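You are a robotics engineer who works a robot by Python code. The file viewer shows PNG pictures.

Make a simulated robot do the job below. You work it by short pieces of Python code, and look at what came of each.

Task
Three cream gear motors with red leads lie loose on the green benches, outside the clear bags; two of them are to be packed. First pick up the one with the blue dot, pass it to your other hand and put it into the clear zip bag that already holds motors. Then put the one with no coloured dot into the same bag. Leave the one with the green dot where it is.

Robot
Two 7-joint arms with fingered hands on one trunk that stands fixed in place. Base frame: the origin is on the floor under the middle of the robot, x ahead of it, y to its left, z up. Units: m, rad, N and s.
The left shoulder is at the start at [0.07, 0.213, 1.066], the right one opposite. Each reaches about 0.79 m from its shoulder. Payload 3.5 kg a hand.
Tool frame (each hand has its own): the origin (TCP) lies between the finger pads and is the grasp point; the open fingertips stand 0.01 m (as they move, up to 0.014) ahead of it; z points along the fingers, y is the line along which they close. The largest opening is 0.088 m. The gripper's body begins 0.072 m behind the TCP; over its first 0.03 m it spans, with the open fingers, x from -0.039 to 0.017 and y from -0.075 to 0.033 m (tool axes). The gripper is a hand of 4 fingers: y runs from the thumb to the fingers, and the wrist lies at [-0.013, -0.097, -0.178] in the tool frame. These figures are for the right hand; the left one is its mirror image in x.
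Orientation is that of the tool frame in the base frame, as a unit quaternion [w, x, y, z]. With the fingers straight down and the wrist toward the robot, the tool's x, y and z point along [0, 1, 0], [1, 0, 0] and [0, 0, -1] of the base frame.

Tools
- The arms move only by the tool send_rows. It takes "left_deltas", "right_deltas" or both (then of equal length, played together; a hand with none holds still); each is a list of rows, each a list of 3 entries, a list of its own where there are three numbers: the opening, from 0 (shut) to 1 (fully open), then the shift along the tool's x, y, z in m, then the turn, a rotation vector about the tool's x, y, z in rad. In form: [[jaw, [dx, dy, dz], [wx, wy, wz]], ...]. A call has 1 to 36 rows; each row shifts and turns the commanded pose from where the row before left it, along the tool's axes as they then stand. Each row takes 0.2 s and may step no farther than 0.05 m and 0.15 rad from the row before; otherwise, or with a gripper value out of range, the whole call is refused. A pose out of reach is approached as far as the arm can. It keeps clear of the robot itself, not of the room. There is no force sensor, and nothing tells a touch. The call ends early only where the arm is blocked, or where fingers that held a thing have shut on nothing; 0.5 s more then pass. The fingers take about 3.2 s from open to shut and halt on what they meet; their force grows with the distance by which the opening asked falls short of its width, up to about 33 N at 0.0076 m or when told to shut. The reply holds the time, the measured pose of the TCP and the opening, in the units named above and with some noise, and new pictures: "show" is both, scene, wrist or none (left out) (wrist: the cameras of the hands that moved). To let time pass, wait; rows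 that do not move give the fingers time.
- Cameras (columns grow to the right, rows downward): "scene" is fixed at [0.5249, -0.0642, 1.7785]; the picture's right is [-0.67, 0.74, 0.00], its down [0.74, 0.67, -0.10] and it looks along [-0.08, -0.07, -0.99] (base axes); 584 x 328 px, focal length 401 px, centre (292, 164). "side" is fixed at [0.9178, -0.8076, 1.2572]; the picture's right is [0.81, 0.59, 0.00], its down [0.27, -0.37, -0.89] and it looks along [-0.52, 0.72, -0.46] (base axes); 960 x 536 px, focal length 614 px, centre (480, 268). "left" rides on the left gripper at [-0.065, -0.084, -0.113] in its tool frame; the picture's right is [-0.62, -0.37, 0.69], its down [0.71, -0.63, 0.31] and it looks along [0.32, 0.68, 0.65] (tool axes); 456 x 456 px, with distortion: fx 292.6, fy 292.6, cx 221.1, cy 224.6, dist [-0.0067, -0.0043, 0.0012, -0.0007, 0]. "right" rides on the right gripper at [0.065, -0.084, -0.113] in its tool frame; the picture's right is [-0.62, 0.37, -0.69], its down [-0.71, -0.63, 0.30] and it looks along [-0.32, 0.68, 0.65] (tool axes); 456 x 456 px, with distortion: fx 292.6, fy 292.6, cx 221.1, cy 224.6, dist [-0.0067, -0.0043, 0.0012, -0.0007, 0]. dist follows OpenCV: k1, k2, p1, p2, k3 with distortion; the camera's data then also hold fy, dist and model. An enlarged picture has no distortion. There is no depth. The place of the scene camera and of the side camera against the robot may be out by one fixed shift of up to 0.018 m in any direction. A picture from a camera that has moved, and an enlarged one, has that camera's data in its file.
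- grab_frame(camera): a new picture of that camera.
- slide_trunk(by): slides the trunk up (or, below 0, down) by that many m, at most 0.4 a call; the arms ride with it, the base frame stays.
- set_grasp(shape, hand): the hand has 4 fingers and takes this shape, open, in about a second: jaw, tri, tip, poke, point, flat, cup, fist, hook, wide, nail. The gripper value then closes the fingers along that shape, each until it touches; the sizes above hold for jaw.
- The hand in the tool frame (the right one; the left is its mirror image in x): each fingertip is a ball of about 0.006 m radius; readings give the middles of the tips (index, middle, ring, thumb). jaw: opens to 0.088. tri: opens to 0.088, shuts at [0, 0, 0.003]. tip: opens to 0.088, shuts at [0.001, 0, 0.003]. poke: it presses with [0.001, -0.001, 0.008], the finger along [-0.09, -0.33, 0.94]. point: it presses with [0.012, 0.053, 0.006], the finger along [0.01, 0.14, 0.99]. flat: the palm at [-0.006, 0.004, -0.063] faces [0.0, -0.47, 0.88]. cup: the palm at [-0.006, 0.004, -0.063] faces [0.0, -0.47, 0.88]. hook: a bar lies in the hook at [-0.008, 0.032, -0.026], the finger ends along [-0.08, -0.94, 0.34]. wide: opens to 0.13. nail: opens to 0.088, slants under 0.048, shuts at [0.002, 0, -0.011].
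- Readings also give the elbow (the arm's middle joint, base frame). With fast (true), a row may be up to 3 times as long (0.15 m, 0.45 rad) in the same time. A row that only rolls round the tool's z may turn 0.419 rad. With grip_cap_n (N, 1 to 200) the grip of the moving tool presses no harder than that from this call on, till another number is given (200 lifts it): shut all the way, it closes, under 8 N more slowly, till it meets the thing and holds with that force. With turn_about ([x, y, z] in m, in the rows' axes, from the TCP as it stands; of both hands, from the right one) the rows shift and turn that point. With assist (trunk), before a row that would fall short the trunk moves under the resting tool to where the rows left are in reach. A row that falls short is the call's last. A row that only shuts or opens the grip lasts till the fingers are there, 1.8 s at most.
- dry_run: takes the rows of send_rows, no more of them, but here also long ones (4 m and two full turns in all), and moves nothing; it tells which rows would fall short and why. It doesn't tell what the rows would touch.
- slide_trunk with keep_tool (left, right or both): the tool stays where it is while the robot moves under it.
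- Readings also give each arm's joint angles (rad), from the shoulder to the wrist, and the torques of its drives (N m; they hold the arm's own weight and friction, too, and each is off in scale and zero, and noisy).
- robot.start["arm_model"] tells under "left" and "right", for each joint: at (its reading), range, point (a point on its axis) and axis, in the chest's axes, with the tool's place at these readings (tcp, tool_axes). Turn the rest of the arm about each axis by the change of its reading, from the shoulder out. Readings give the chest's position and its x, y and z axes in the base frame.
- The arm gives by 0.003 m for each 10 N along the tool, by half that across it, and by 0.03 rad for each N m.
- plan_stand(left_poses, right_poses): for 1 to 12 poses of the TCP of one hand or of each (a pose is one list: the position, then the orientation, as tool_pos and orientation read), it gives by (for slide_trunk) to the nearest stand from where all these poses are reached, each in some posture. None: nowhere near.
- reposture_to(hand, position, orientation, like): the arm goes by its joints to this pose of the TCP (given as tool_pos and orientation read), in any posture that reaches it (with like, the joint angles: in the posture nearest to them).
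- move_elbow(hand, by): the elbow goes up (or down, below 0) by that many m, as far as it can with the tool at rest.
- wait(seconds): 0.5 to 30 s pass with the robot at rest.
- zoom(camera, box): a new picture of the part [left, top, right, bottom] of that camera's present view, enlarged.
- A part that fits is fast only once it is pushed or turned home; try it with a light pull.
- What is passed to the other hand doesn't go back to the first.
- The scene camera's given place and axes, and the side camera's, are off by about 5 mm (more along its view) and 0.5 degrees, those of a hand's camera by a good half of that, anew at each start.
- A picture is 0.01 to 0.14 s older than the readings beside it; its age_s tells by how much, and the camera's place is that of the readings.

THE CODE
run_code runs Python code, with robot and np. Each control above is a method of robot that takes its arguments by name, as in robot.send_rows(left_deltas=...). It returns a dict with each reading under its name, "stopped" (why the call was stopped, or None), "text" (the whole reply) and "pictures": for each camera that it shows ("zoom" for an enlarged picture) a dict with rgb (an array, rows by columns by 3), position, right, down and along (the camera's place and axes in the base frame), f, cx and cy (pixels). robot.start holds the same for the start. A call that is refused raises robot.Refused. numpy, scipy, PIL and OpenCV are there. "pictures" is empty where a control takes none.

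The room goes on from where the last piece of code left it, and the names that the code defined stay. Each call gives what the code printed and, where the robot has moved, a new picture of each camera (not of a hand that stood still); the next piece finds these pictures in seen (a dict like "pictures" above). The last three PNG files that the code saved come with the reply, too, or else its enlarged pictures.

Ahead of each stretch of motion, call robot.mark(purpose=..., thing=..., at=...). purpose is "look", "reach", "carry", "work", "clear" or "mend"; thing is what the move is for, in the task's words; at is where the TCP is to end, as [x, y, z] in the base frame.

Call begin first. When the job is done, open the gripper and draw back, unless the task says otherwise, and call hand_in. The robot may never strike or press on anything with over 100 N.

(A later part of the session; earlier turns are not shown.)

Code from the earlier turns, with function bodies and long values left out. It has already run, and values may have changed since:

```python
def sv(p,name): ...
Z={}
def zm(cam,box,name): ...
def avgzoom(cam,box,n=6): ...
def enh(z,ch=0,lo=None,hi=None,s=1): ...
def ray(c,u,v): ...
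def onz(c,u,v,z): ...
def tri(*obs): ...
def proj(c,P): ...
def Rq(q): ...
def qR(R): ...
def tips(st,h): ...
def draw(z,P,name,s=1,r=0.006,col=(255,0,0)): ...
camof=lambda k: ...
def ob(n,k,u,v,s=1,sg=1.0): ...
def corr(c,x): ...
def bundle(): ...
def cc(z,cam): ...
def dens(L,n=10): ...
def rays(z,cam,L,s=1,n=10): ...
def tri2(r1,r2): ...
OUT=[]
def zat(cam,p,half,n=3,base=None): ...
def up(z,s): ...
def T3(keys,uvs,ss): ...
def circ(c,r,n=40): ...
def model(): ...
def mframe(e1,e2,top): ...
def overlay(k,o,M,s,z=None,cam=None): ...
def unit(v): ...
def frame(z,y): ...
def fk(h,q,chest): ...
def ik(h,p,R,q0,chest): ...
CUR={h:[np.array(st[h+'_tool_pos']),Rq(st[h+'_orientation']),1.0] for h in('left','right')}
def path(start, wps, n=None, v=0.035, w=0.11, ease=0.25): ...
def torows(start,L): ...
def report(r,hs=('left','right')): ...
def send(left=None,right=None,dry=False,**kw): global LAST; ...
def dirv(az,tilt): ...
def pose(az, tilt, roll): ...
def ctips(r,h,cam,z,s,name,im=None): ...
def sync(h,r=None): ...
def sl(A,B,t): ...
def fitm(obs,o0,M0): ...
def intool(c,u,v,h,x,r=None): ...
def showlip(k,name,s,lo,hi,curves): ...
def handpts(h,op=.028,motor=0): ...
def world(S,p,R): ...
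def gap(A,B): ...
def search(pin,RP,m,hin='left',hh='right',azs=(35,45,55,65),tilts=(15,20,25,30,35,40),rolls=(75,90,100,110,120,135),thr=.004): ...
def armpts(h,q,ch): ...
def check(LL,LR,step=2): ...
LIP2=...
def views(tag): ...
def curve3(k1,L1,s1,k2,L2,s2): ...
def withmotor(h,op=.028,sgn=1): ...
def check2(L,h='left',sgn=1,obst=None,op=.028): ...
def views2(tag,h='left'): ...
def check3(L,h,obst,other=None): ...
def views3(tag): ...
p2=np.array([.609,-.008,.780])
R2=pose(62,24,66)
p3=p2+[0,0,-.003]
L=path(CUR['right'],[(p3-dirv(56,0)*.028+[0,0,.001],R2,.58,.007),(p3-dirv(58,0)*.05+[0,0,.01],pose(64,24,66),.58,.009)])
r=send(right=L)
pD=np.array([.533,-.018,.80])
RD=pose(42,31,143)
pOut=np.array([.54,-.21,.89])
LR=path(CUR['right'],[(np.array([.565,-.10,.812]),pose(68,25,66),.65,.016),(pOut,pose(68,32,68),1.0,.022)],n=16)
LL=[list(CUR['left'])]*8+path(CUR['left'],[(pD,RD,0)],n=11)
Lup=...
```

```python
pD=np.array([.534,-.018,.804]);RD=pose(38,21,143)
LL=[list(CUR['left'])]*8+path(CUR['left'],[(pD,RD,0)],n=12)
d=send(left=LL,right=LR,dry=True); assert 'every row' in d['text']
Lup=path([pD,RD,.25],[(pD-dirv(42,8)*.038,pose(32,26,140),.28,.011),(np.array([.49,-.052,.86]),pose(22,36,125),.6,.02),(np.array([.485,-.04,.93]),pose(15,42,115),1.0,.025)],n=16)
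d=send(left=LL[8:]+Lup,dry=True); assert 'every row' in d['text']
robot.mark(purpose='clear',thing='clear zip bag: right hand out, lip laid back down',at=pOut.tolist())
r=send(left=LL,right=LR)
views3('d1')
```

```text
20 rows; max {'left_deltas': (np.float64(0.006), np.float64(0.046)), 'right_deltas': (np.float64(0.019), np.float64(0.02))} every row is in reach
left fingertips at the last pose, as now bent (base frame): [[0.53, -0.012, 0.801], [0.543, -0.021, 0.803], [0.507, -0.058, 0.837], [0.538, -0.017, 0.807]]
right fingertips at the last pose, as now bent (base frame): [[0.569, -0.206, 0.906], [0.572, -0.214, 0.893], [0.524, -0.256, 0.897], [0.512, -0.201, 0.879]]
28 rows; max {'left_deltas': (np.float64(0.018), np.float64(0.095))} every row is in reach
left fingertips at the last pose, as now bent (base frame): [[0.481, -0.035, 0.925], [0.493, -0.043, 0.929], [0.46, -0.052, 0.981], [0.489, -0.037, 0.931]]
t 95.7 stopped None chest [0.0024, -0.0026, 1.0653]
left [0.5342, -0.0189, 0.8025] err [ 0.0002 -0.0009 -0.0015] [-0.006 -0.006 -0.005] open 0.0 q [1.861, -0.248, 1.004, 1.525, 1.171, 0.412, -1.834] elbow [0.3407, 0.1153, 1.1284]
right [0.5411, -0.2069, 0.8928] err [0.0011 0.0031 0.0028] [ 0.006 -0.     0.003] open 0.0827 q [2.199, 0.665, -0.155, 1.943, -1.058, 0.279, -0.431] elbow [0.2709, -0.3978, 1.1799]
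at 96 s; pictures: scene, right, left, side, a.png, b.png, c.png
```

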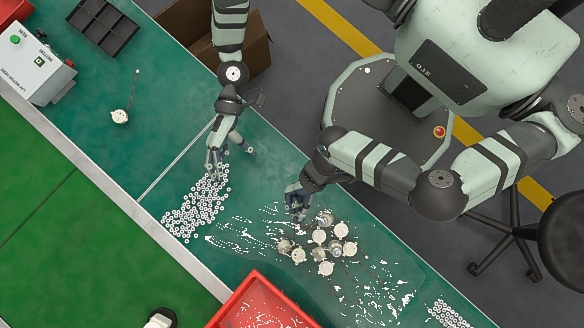

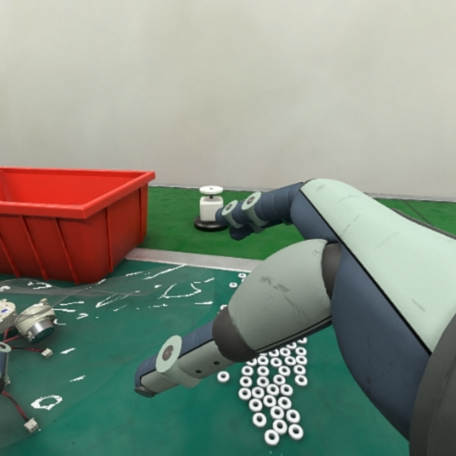

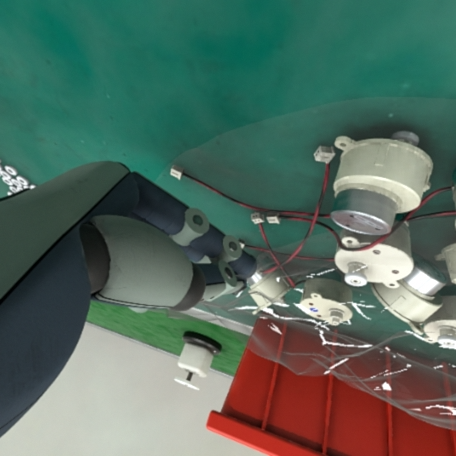

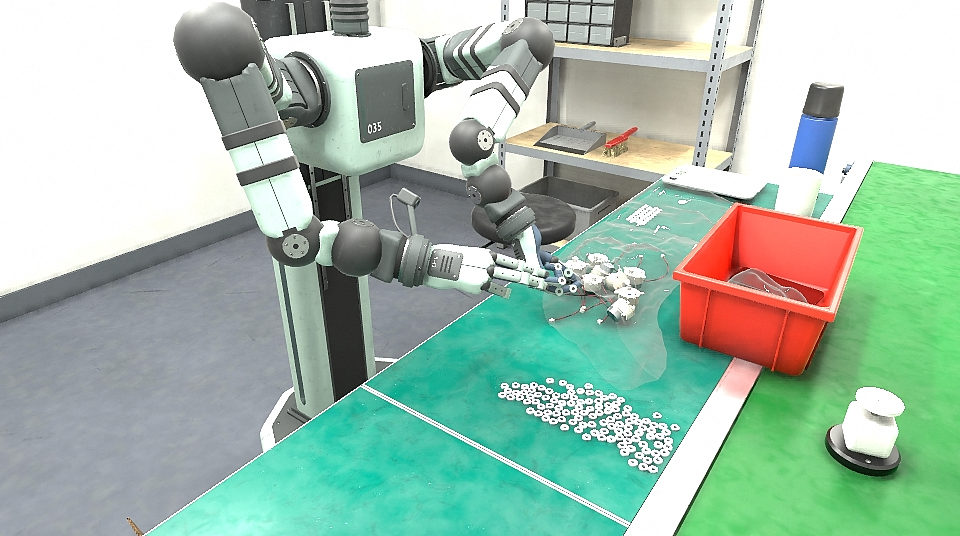

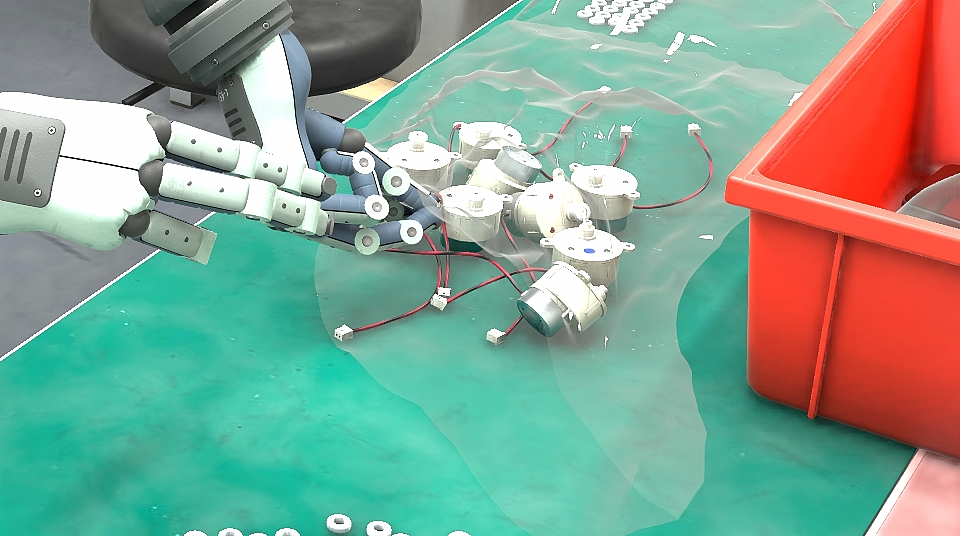

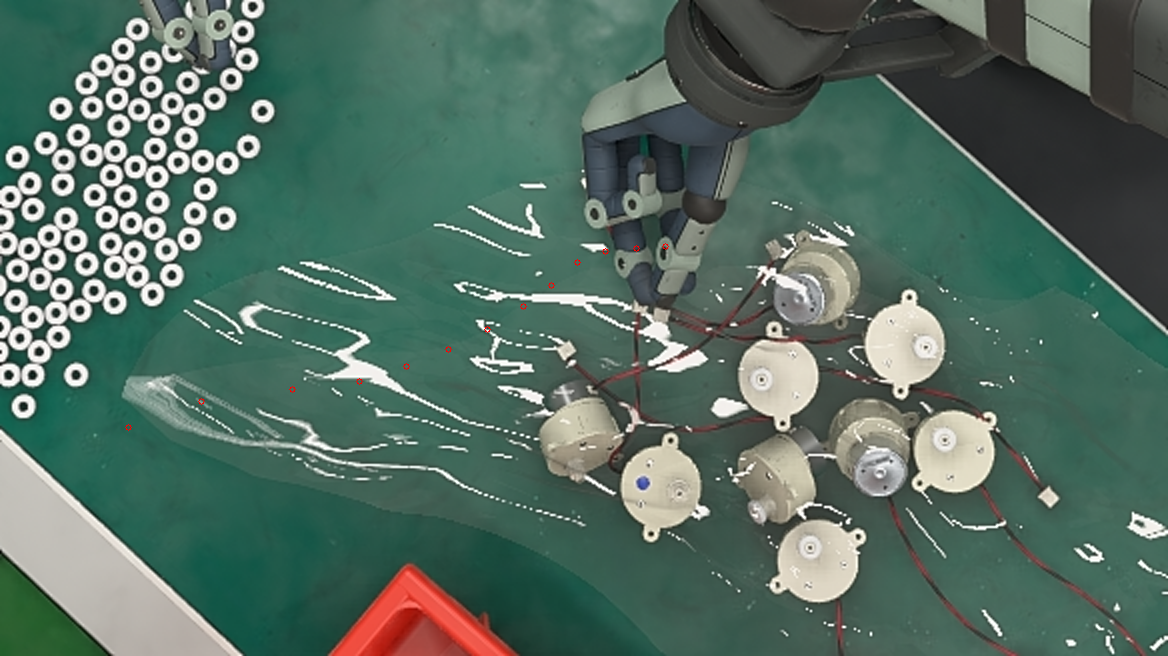

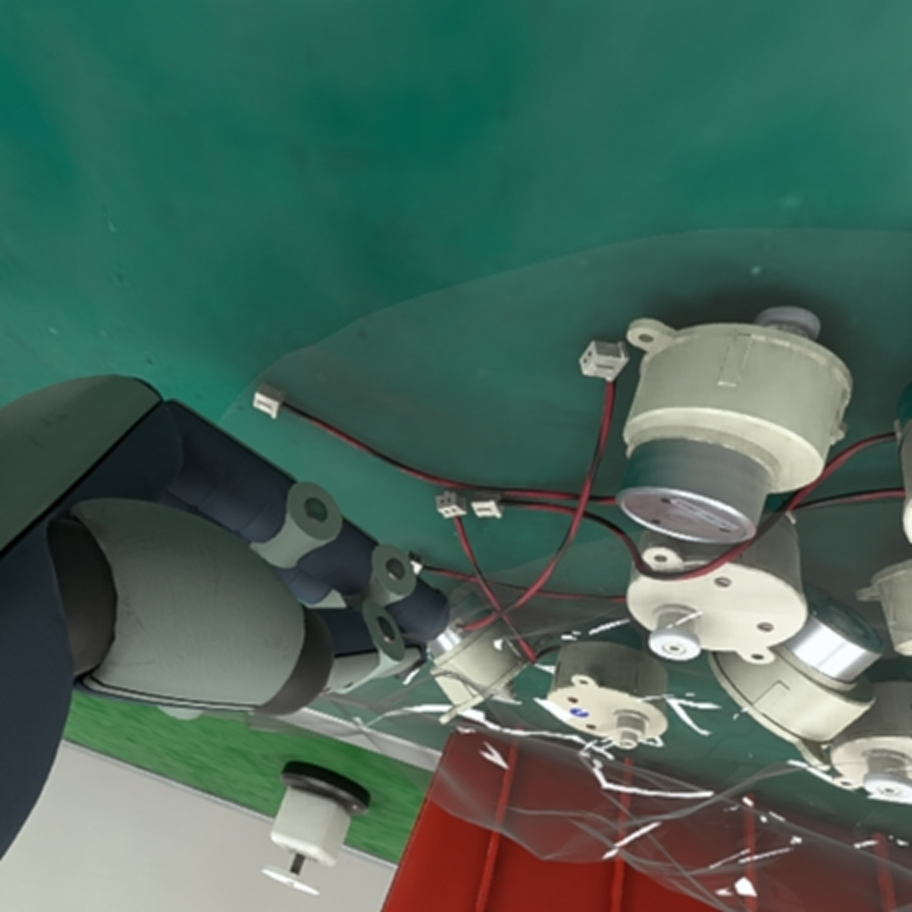

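```python
robot.mark(purpose='clear',thing='upper lip of the clear zip bag',at=[.485,-.04,.93])
r=send(left=[[pD,RD,.25]]+Lup)
Z['s_f']=avgzoom('side',[500,220,720,410],6);showlip('s_f','a.png',1,0,220,[])
Z['c_f']=avgzoom('scene',[195,190,405,328],10);showlip('c_f','b.png',2,20,110,[LIP2,OUT])
Z['l_f2']=avgzoom('left',[196,100,456,360],6);showlip('l_f2','c.png',2,None,110,[])
```

```text
t 101.1 stopped None chest [0.0028, -0.0018, 1.0655]
left [0.4857, -0.0407, 0.9288] err [ 0.0007 -0.0007 -0.0012] [-0.006 -0.003 -0.002] open 0.0822 q [2.07, 0.264, 1.337, 2.007, 0.935, 0.302, -1.806] elbow [0.329, 0.2626, 1.1987]
at 101 s; pictures: scene, left, side, a.png, b.png, c.png
```

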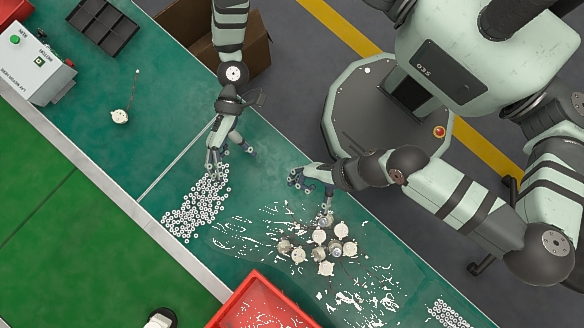

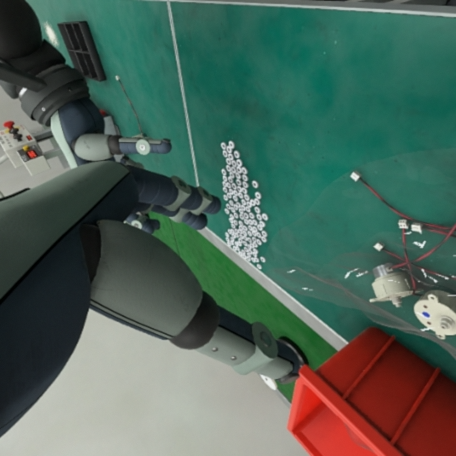

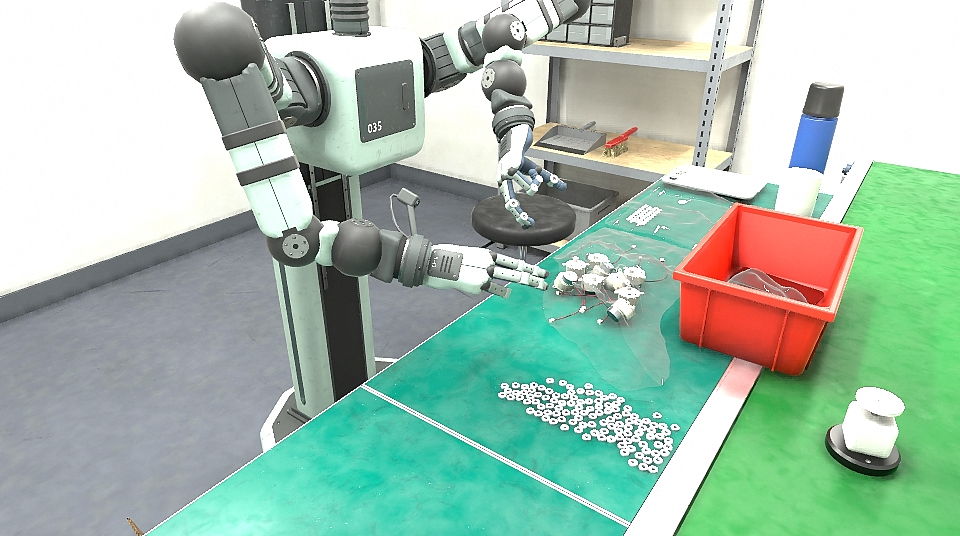

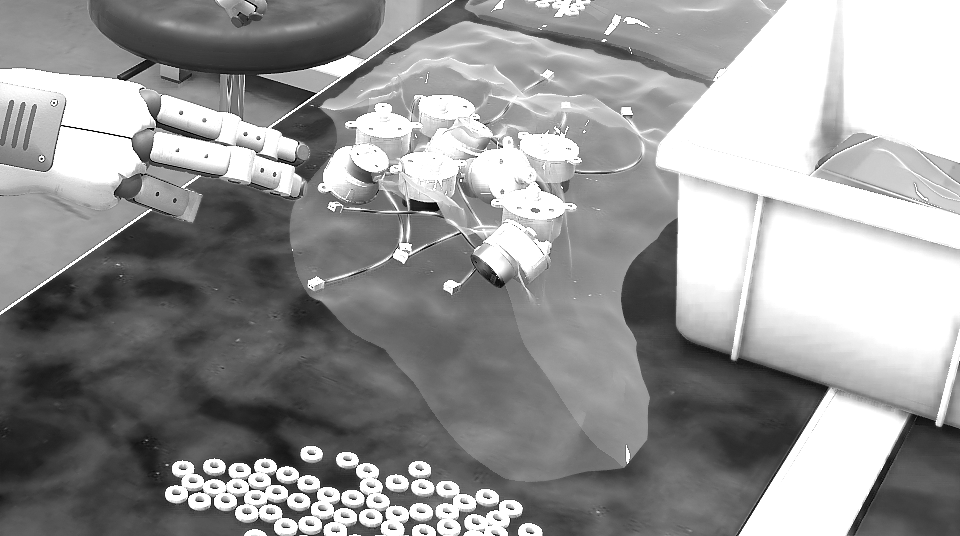

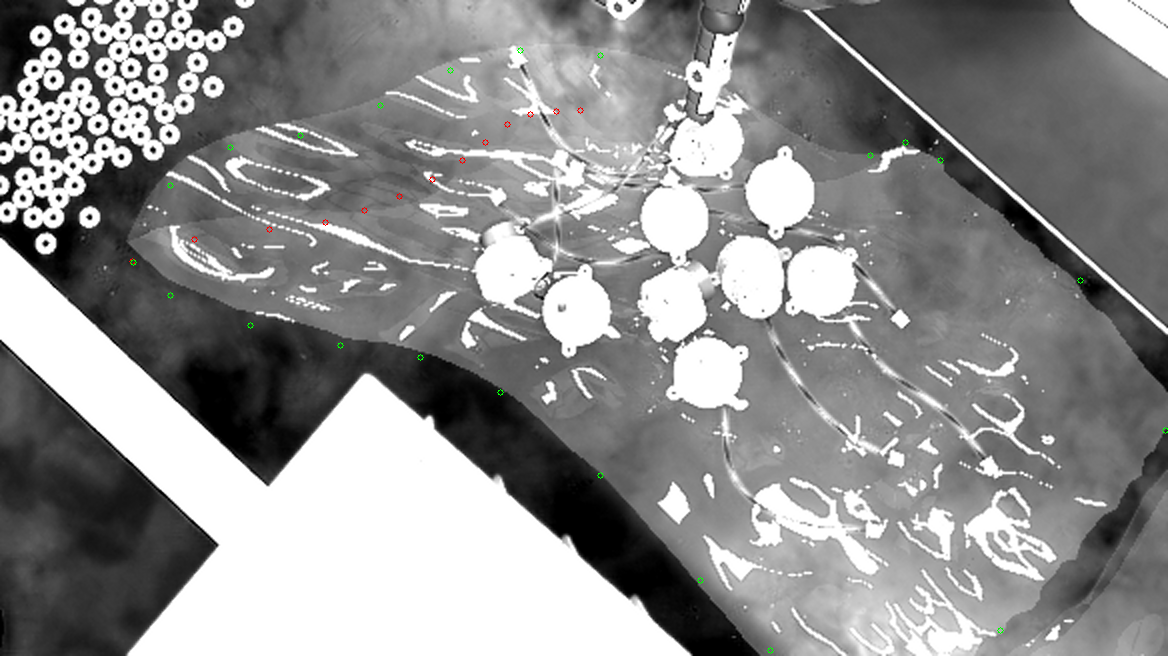

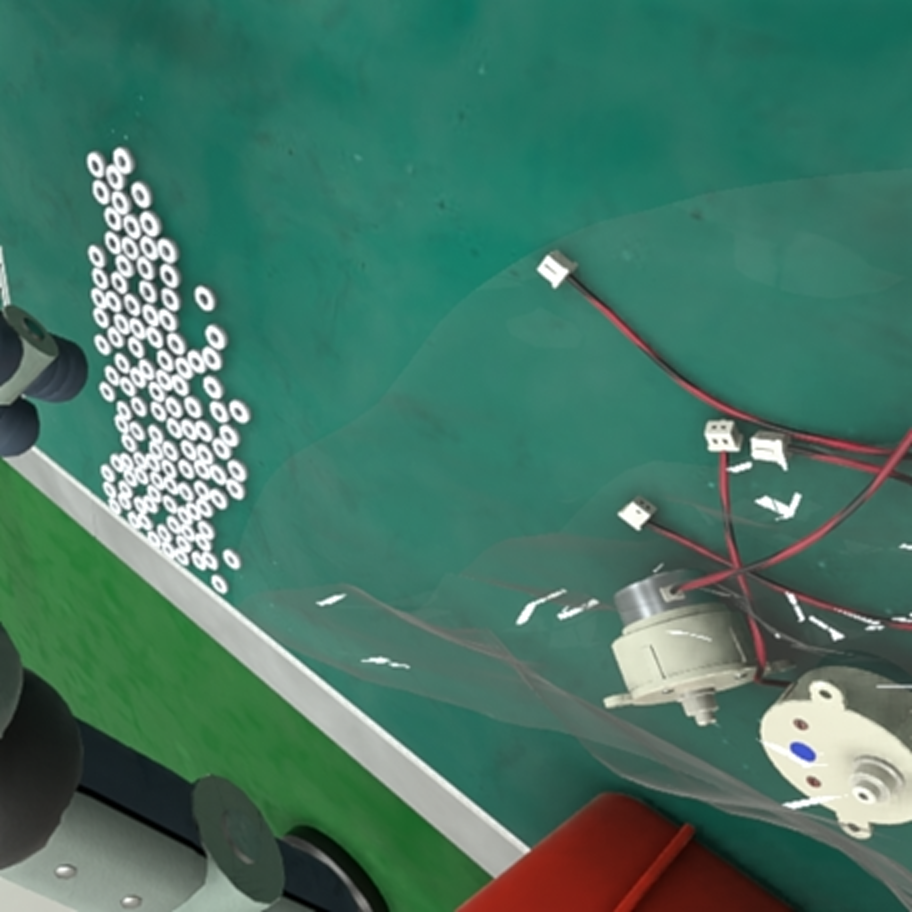

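```python
Z['c_g']=avgzoom('scene',[235,195,345,270],16);showlip('c_g','a.png',2,45,85,[])
Z['l_g']=avgzoom('left',[290,180,456,346],10);showlip('l_g','b.png',2,30,100,[])
Z['c_gr']=avgzoom('scene',[95,55,215,145],2);showlip('c_gr','c.png',1,None,0,[])
cf=cc(Z['c_f'],'scene')
print('plain',onz(cf,508/2,266/2,.768),'blue',onz(cf,576/2,311/2,.781))
```

```text
plain [ 0.61099244 -0.00136345  0.768     ] blue [0.60346468 0.03995091 0.781     ]
at 101 s; pictures: a.png, b.png, c.png
```

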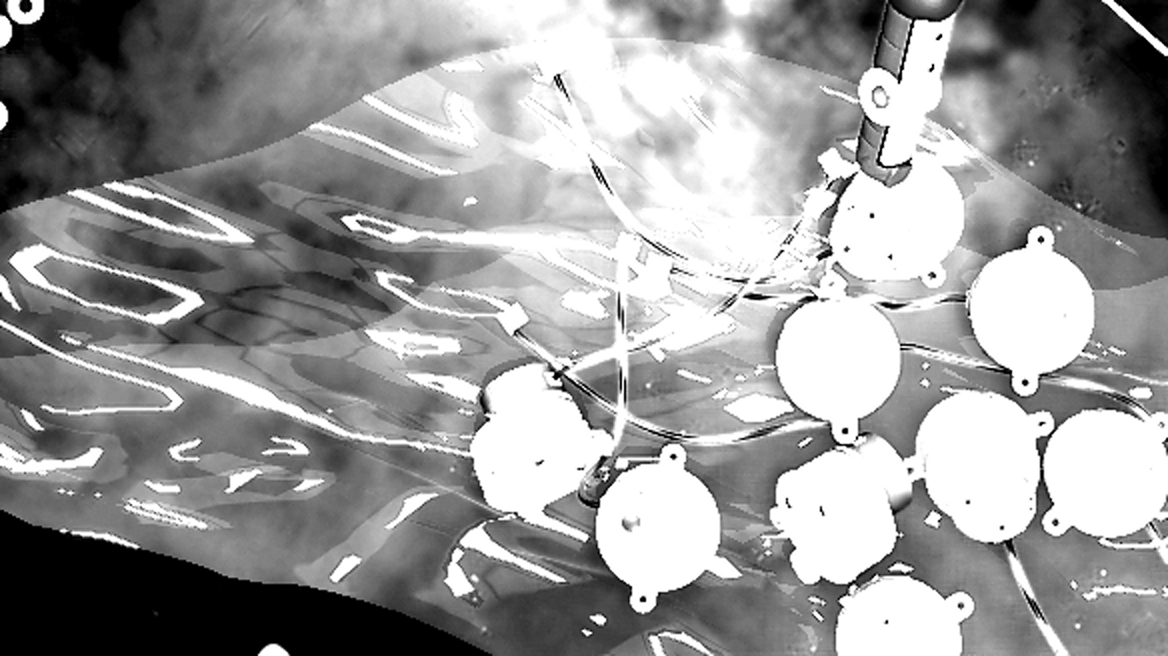

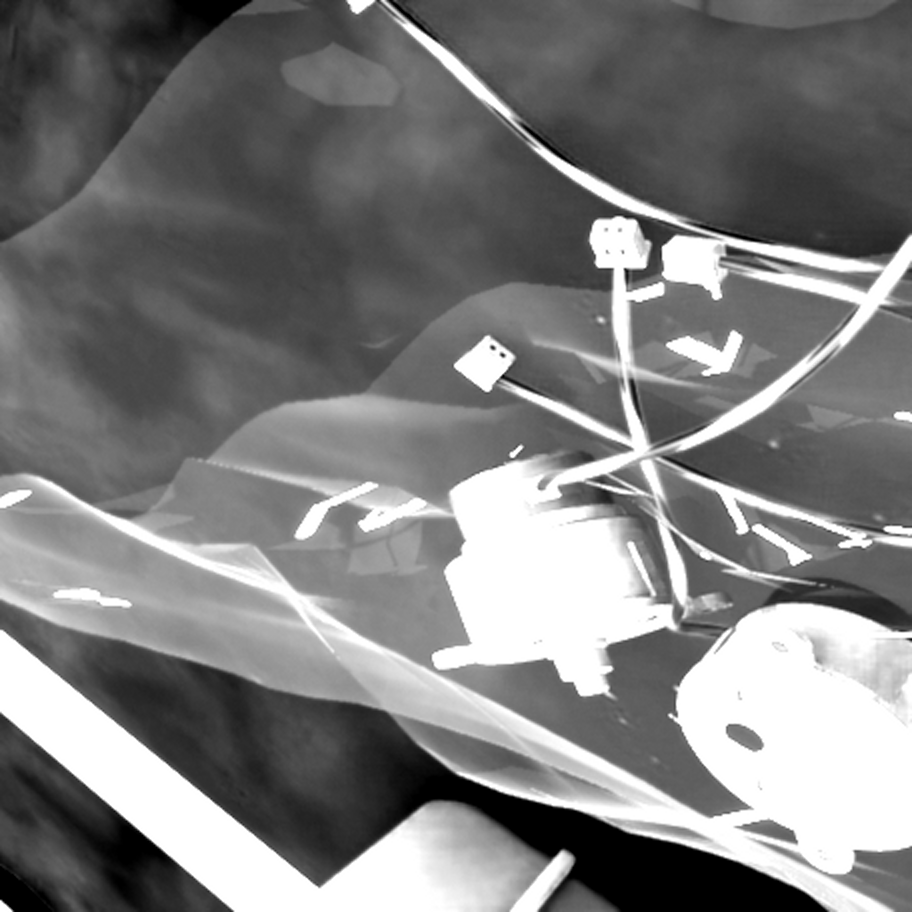

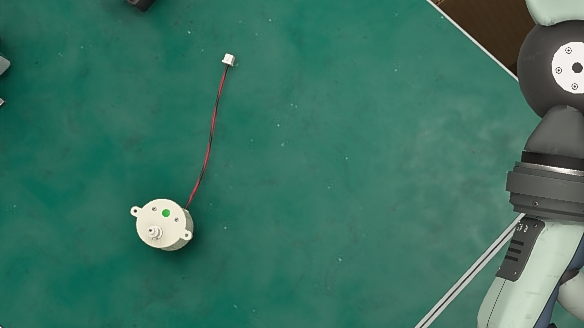

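Request:
hand_in()

```text
Handed in.
```

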